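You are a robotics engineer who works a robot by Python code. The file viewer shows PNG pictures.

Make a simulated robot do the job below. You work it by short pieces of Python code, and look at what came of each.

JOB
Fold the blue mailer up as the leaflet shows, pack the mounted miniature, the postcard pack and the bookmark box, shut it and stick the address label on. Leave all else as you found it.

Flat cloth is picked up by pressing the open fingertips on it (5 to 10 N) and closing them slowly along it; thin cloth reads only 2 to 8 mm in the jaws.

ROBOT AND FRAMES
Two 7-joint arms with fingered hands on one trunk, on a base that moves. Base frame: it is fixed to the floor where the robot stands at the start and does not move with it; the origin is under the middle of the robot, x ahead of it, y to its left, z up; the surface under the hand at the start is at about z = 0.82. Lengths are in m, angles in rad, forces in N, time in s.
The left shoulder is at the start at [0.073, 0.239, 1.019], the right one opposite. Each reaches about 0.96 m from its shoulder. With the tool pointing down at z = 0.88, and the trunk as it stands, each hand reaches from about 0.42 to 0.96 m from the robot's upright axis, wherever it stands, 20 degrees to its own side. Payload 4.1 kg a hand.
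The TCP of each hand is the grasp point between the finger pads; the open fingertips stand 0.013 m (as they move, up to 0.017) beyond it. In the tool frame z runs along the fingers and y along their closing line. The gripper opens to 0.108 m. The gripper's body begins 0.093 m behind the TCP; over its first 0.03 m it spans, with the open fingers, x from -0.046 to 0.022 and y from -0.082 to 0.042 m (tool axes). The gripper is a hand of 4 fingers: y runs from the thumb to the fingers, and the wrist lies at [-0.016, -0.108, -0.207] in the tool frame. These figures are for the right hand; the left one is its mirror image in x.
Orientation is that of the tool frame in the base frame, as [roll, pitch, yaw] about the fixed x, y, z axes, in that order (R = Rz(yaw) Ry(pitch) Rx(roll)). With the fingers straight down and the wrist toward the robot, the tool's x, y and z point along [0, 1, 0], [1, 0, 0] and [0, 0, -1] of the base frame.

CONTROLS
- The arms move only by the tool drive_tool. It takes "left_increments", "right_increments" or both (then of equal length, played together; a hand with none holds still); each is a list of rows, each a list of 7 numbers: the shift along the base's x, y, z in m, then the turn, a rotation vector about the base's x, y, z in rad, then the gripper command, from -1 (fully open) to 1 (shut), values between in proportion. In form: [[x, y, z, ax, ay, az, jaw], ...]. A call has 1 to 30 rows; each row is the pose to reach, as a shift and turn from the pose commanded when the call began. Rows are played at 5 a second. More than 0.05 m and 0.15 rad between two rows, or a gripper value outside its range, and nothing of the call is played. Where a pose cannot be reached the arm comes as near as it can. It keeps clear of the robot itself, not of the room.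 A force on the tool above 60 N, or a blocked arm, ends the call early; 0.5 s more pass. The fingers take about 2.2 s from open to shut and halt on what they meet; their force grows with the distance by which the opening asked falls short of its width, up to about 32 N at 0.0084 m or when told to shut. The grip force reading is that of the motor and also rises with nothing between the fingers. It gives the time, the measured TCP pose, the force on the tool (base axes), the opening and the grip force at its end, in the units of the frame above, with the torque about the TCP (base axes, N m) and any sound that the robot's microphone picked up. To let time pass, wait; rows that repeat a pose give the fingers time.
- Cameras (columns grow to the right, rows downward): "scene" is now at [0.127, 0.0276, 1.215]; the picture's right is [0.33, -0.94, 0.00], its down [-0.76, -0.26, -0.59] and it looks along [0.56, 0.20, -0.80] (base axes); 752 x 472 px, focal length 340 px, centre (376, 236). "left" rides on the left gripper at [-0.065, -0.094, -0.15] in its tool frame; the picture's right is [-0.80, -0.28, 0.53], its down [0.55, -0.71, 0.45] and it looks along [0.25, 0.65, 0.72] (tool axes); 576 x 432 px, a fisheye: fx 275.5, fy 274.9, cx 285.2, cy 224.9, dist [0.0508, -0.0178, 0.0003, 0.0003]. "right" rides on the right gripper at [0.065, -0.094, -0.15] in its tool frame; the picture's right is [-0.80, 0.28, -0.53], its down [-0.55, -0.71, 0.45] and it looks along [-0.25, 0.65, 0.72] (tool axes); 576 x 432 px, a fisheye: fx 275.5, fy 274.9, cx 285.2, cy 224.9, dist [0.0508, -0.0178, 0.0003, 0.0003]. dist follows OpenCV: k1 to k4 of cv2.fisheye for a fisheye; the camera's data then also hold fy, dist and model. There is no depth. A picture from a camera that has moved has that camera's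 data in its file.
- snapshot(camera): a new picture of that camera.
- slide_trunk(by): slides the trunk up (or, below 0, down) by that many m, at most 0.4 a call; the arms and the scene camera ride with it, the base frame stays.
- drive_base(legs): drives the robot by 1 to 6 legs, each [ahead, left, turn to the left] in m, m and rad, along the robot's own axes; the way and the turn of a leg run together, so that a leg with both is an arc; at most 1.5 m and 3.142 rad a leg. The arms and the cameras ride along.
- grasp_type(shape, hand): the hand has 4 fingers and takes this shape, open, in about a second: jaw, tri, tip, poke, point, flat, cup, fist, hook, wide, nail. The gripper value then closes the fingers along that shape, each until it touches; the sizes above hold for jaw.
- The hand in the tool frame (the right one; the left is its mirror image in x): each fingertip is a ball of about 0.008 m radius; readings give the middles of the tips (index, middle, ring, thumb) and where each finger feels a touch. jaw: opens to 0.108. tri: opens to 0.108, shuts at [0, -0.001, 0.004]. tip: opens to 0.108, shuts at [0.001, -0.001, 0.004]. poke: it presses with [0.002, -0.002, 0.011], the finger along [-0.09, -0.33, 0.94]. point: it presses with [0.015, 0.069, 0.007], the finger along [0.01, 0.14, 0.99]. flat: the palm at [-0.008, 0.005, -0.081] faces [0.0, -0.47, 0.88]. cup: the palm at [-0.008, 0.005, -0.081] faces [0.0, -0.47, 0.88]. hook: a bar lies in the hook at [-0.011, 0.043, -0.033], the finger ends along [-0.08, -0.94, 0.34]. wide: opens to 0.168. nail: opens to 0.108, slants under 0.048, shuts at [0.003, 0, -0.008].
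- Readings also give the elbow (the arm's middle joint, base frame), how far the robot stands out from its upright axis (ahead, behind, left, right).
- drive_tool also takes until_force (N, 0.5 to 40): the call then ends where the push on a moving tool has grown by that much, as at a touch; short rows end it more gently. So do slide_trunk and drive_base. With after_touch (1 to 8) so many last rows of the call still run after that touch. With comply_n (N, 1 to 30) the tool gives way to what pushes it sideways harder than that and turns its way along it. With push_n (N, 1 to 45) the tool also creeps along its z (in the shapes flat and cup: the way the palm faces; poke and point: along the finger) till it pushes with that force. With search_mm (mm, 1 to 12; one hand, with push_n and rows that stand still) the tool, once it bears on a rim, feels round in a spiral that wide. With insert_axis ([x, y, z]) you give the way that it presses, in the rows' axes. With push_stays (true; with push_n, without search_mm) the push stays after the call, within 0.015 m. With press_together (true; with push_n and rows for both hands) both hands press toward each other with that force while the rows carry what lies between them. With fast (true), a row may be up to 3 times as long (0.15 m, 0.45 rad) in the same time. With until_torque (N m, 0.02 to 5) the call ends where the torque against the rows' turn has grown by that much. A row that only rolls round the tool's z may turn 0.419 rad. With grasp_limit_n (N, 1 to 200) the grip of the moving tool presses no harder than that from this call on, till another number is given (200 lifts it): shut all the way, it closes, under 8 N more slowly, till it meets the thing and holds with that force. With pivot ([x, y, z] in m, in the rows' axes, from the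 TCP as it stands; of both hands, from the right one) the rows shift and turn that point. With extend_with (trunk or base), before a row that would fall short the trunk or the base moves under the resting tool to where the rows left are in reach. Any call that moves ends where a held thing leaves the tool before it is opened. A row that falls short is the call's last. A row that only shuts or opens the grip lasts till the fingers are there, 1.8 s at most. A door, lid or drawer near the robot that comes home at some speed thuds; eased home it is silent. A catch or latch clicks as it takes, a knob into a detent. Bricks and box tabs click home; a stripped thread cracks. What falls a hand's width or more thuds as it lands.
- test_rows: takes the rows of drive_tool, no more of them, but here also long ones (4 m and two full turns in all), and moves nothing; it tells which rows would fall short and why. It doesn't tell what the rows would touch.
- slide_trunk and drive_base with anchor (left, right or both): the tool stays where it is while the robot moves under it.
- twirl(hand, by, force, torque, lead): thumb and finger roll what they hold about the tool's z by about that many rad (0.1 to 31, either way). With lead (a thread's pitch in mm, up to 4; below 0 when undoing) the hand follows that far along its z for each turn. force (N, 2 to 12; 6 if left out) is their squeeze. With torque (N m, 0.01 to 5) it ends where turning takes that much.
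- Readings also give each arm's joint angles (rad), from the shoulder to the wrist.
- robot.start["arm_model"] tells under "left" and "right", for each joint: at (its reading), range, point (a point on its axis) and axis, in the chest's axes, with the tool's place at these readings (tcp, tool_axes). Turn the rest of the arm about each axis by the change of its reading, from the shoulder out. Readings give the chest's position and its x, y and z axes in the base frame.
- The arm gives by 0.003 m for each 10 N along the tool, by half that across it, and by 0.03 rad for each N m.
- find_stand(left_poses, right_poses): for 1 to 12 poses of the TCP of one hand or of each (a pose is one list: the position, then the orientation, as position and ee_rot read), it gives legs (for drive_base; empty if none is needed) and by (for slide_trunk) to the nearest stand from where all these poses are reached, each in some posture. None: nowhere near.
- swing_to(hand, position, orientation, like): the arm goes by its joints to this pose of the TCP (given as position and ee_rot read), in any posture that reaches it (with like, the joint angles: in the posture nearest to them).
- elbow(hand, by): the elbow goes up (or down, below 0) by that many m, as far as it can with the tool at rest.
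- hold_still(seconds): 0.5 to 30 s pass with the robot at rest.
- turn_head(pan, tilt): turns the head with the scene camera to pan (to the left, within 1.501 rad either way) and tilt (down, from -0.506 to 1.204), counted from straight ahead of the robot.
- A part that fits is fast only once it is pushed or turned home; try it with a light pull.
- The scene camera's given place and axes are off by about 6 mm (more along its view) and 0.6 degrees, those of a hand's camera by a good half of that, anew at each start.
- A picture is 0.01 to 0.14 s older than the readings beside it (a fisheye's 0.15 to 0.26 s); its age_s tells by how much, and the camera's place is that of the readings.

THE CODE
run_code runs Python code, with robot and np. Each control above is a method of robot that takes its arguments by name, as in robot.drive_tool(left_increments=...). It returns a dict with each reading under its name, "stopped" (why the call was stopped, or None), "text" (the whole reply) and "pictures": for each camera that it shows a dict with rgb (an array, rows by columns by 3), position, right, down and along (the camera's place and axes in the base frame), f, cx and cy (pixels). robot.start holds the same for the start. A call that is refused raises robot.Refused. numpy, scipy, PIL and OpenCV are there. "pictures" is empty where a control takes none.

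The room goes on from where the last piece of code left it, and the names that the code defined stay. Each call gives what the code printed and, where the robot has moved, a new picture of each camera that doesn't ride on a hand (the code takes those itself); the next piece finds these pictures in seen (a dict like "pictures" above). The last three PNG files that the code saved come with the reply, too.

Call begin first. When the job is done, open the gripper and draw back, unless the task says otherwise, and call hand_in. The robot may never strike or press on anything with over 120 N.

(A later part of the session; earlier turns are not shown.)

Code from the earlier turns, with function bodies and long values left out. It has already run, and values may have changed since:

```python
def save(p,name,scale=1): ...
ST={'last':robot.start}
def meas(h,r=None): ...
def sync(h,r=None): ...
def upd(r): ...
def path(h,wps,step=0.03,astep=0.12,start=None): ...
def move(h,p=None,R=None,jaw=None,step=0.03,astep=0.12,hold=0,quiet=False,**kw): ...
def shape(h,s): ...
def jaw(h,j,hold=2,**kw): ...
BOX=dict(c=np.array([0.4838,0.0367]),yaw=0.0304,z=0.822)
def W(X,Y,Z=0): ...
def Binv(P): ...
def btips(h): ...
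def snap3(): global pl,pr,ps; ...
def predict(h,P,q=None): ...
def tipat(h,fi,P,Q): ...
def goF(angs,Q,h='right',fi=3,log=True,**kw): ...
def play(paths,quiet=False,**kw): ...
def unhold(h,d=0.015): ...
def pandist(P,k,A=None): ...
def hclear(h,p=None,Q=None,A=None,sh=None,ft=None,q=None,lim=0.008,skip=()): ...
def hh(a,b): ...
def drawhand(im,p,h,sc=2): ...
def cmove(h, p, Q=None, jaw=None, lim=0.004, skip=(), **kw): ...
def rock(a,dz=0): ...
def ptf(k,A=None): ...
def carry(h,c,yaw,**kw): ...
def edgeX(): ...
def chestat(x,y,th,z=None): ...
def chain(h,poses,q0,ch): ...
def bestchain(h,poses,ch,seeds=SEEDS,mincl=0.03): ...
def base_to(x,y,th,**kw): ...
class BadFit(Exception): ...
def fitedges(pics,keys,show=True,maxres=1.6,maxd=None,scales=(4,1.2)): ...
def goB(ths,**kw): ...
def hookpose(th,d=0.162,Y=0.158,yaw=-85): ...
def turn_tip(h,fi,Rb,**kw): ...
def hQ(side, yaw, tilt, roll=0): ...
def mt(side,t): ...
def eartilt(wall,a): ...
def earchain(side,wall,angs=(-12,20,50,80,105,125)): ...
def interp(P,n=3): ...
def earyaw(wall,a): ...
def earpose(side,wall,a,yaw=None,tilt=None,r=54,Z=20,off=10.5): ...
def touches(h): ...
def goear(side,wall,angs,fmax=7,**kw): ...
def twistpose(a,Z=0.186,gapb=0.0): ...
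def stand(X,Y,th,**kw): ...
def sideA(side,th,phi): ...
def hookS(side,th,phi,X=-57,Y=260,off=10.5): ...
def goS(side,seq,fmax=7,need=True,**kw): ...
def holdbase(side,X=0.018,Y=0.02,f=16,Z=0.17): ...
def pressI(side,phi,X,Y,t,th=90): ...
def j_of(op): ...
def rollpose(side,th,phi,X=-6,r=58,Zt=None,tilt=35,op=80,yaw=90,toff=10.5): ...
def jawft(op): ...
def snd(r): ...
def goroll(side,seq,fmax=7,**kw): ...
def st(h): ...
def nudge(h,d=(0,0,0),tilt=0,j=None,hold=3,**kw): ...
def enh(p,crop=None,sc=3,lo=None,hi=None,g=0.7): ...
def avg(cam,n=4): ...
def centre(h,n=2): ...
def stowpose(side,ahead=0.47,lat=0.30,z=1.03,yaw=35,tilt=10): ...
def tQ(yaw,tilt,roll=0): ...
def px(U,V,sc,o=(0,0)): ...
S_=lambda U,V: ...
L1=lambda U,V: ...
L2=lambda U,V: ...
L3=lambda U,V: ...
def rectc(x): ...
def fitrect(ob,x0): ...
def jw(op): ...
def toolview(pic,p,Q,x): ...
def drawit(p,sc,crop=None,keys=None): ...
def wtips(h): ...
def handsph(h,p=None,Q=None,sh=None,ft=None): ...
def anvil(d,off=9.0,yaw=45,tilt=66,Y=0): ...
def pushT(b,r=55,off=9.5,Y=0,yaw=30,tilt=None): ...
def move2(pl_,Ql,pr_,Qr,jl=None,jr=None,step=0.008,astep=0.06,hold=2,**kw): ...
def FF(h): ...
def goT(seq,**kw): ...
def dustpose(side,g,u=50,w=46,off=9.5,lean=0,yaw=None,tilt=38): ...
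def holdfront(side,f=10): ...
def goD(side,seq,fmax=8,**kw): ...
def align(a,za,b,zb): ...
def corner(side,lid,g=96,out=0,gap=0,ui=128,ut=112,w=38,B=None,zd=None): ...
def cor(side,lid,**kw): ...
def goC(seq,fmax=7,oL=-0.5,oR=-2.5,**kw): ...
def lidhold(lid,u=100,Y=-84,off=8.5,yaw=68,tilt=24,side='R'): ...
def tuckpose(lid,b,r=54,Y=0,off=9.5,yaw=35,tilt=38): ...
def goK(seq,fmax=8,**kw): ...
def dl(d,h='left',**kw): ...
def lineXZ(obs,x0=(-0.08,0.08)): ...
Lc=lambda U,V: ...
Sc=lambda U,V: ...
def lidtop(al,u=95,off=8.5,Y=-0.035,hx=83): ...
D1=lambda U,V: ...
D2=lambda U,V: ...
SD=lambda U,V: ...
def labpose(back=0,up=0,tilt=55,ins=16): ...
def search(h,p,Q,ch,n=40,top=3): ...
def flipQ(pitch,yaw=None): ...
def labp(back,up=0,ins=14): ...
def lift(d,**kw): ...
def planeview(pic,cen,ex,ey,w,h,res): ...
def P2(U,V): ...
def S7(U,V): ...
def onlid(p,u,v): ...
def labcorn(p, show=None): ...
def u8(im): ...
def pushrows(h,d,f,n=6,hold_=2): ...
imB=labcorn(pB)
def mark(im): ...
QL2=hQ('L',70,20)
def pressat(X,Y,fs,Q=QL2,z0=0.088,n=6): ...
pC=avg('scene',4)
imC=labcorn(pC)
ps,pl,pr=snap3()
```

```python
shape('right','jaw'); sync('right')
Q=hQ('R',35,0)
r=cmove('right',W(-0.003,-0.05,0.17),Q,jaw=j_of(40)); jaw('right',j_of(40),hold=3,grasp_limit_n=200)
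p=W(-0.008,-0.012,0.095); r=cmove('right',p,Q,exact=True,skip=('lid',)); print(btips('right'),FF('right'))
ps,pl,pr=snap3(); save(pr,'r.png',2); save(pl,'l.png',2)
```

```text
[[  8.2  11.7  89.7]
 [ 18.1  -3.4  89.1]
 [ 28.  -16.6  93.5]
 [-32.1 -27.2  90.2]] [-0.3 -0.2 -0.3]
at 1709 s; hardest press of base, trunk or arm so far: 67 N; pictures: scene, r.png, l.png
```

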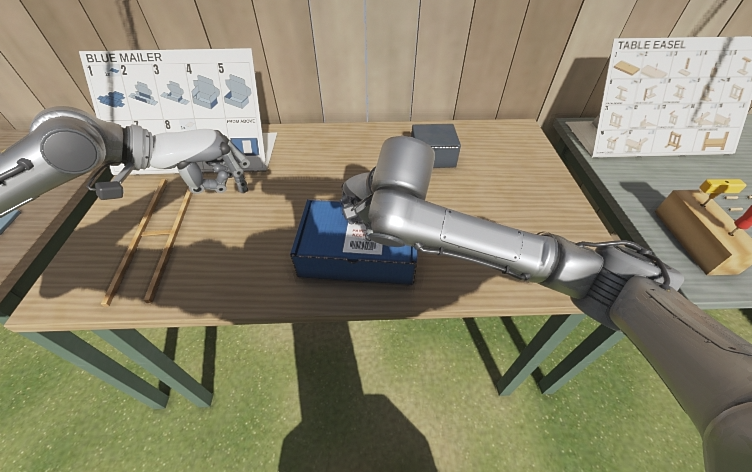

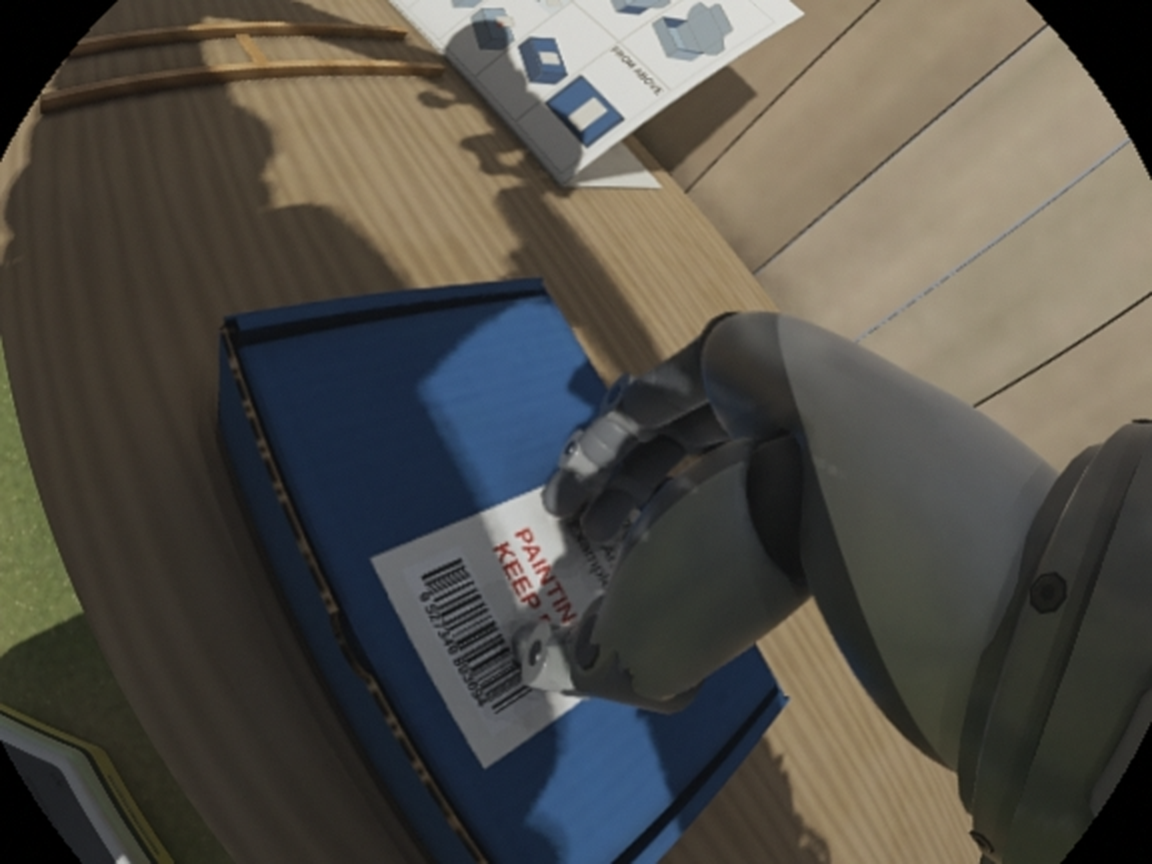

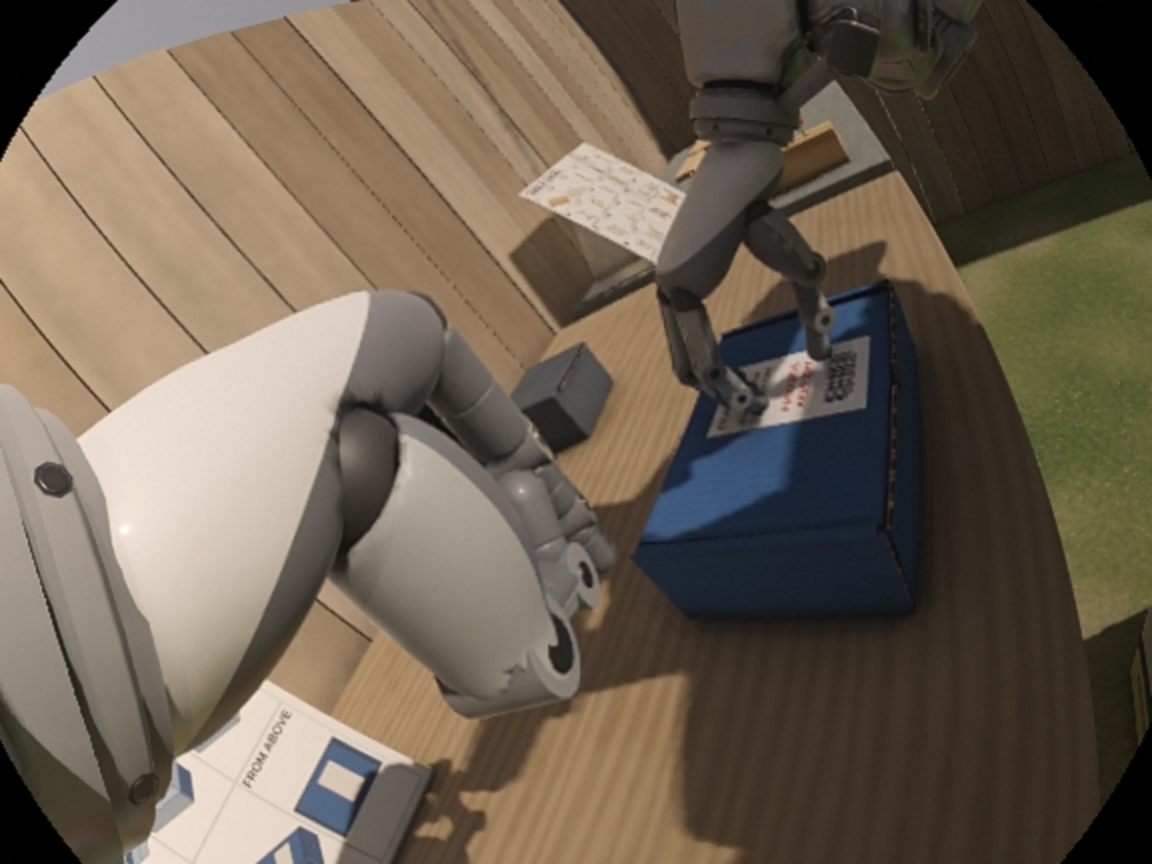

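```python
r=pushrows('right',[0,0,0],4,n=8); print(r['stopped'],FF('right'),btips('right')[0],touches('right'))
for i in range(3):
    r=pushrows('right',[2,-2,0],4,n=2,hold_=2); print(r['stopped'],FF('right'),btips('right')[[0,3]].tolist(),touches('right'),snd(r))
p=meas('right')[0].copy(); p[2]=BOX['z']+0.12
for _ in range(3):
    r=move('right',p,step=0.005,hold=1,quiet=True)
    if not r['stopped']: break
r=cmove('right',W(-0.01,-0.12,0.19),hQ('R',40,10),jaw=-1); r=cmove('right',W(-0.01,-0.22,0.2),hQ('R',50,20))
robot.hold_still(seconds=0.5)
pD=avg('scene',4); imD=labcorn(pD)
save(np.hstack([mark(imC),mark(imD)]),'a.png')
ps,pl,pr=snap3(); save(pr,'r.png',2)
```

```text
None [-0.1 -0.1  2.6] [ 8.  12.3 83.8] [0, 1]
None [-1.2  0.3  4.2] [[8.6, 10.8, 84.7], [-30.3, -28.6, 85.1]] [1] []
None [-1.7  1.1  4.4] [[11.3, 7.5, 84.7], [-27.5, -32.0, 85.1]] [1] []
None [-1.2  1.   4.1] [[12.6, 6.5, 85.6], [-26.2, -33.0, 86.0]] [1] []
at 1721 s; hardest press of base, trunk or arm so far: 67 N; pictures: scene, a.png, r.png
```

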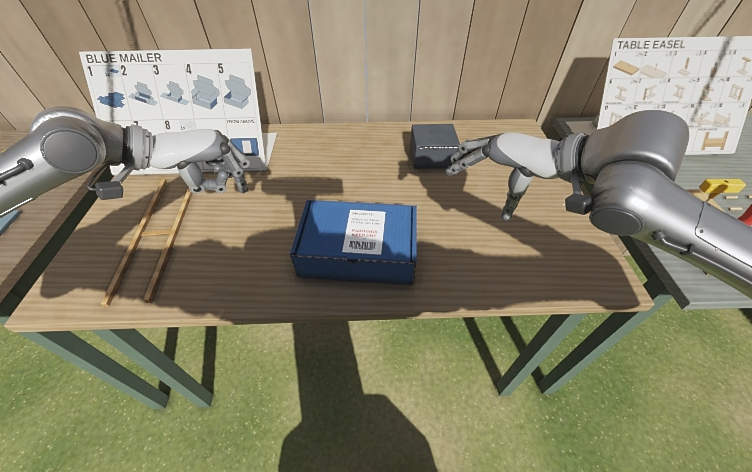

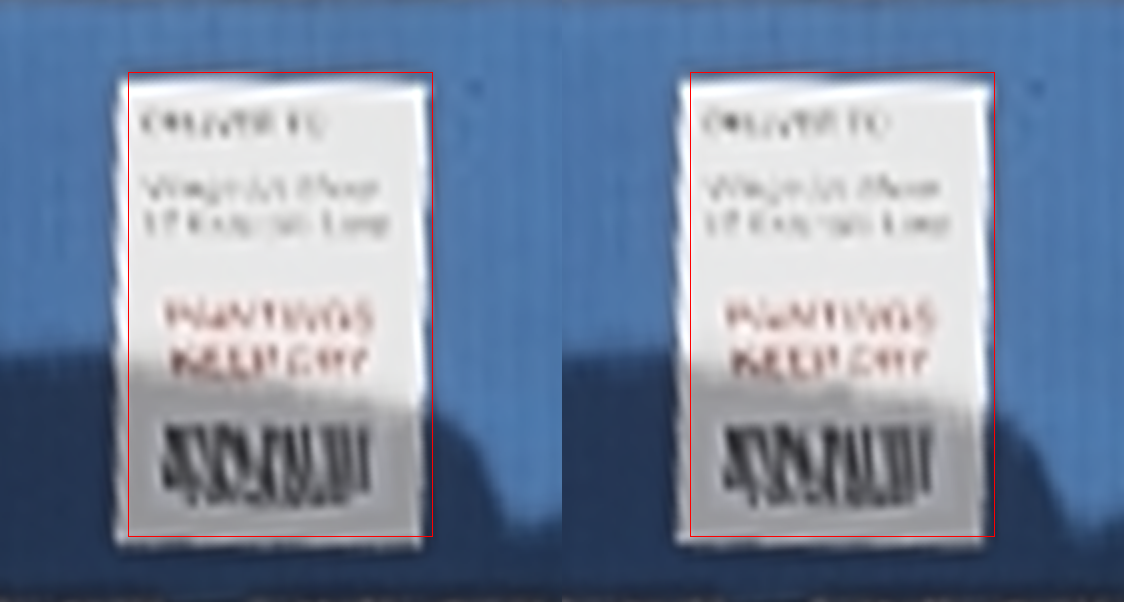

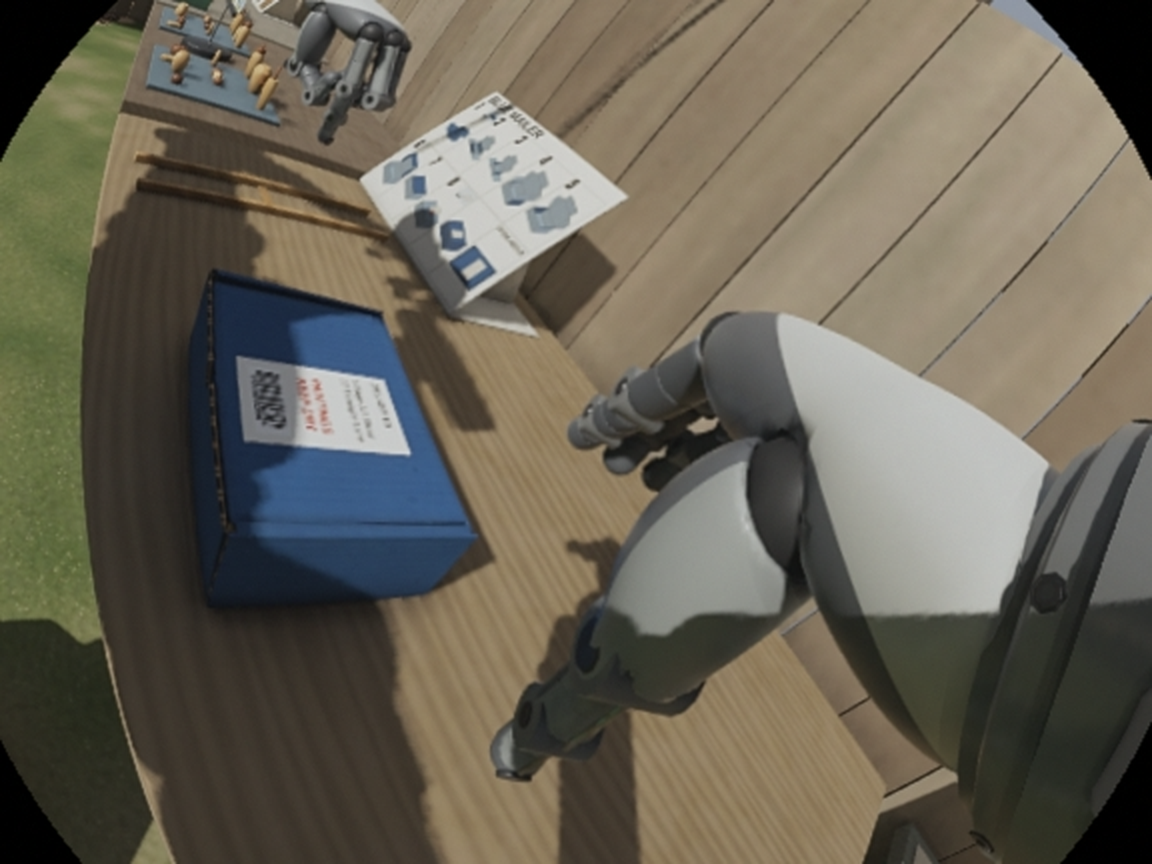

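```python
r=cmove('left',W(-0.03,0.22,0.23),hQ('L',45,20))
shape('left','jaw'); sync('left'); r=jaw('left',-1,hold=3,grasp_limit_n=200); print(r['left_finger_gap'],r['right_finger_gap'])
r=cmove('right',W(-0.02,-0.27,0.25),hQ('R',45,20),jaw=-1)
# back the base off, so that both hands stand clear of the work
r=upd(robot.drive_base(legs=[[-0.15,0,0]])); sync('left'); sync('right'); print(r['stopped'],r['left_position'],r['right_position'])
r=upd(robot.hold_still(seconds=8)); print(snd(r))
ps=avg('scene',4); ps['rgb']=u8(ps['rgb']); _,pl,pr=snap3()
save(ps,'s.png',2); save(pl,'l.png',2); save(pr,'r.png',2)
```

```text
0.108 0.1059
None [0.1945, 0.2561, 1.0462] [0.1008, -0.2244, 1.0691]
[]
at 1735 s; hardest press of base, trunk or arm so far: 67 N; pictures: scene, s.png, l.png, r.png
```

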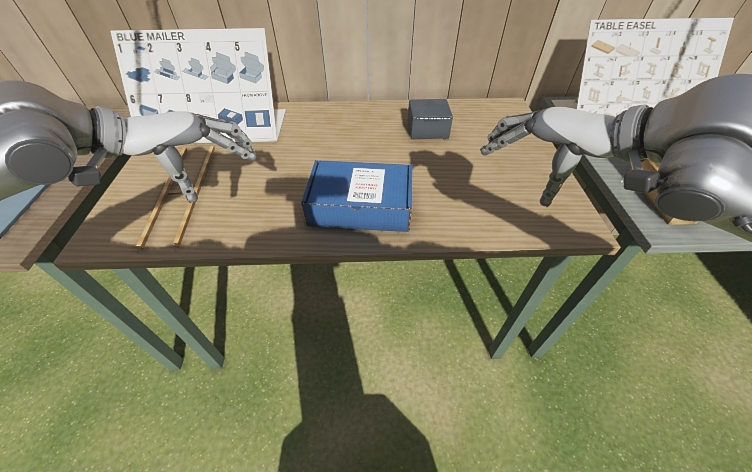

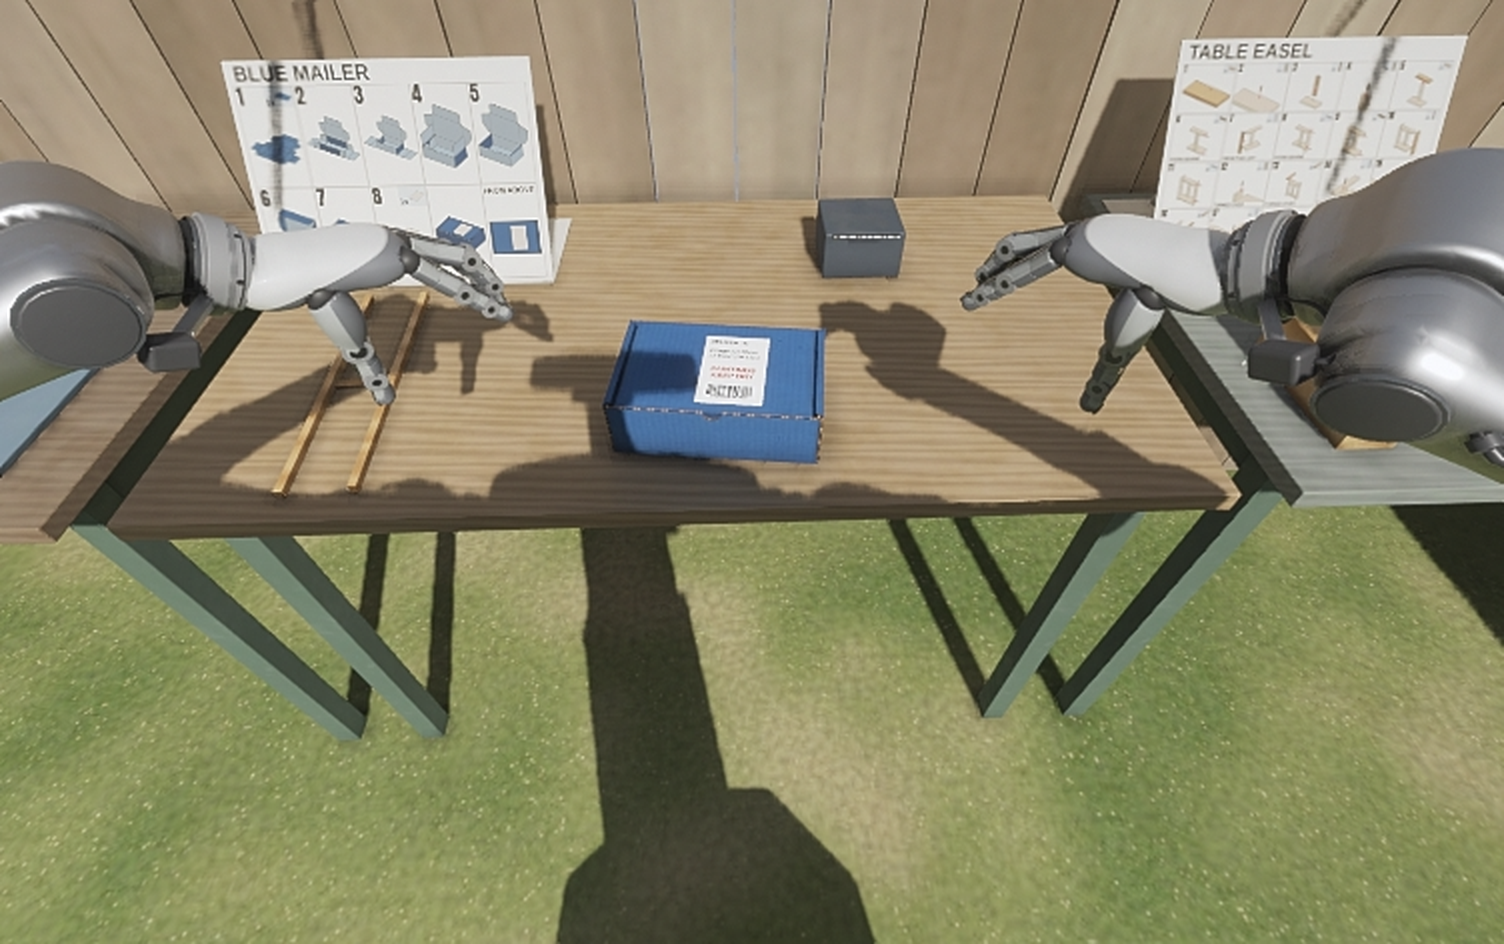

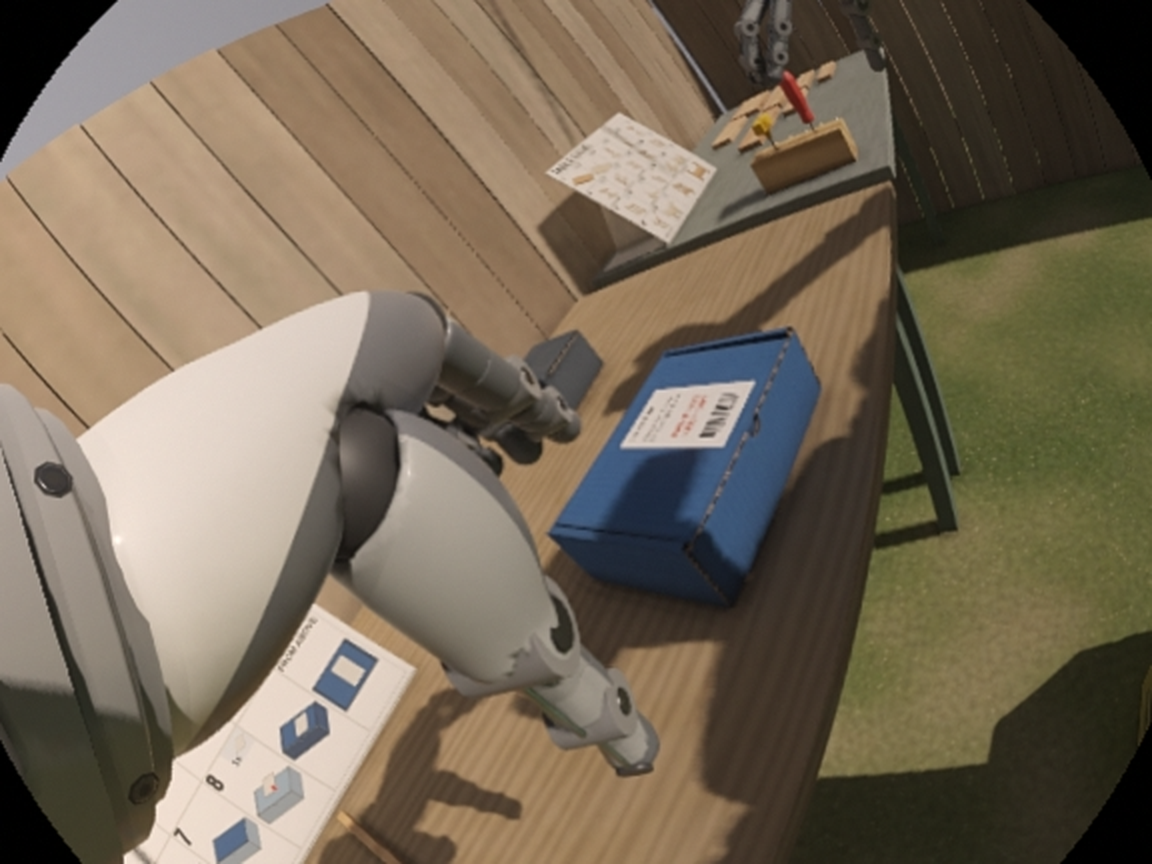

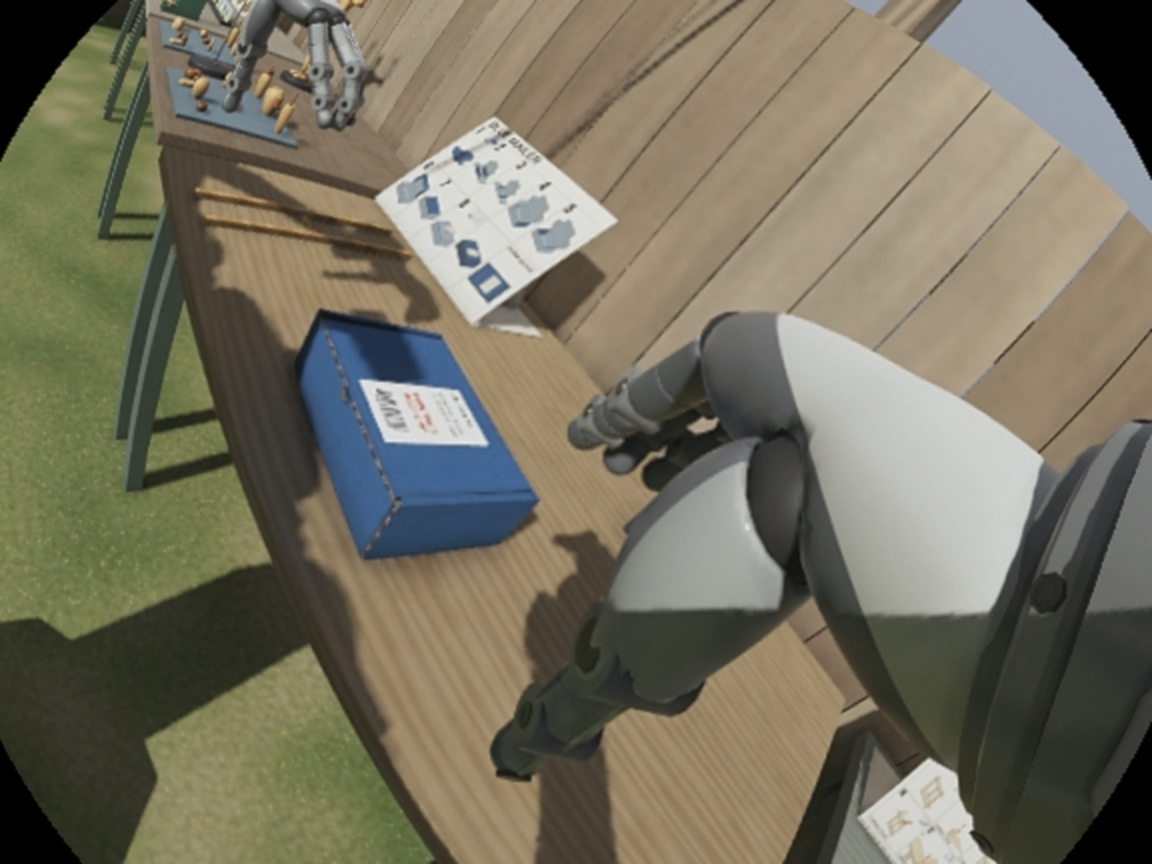

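Request:
hand_in()

```text
Handed in.
```

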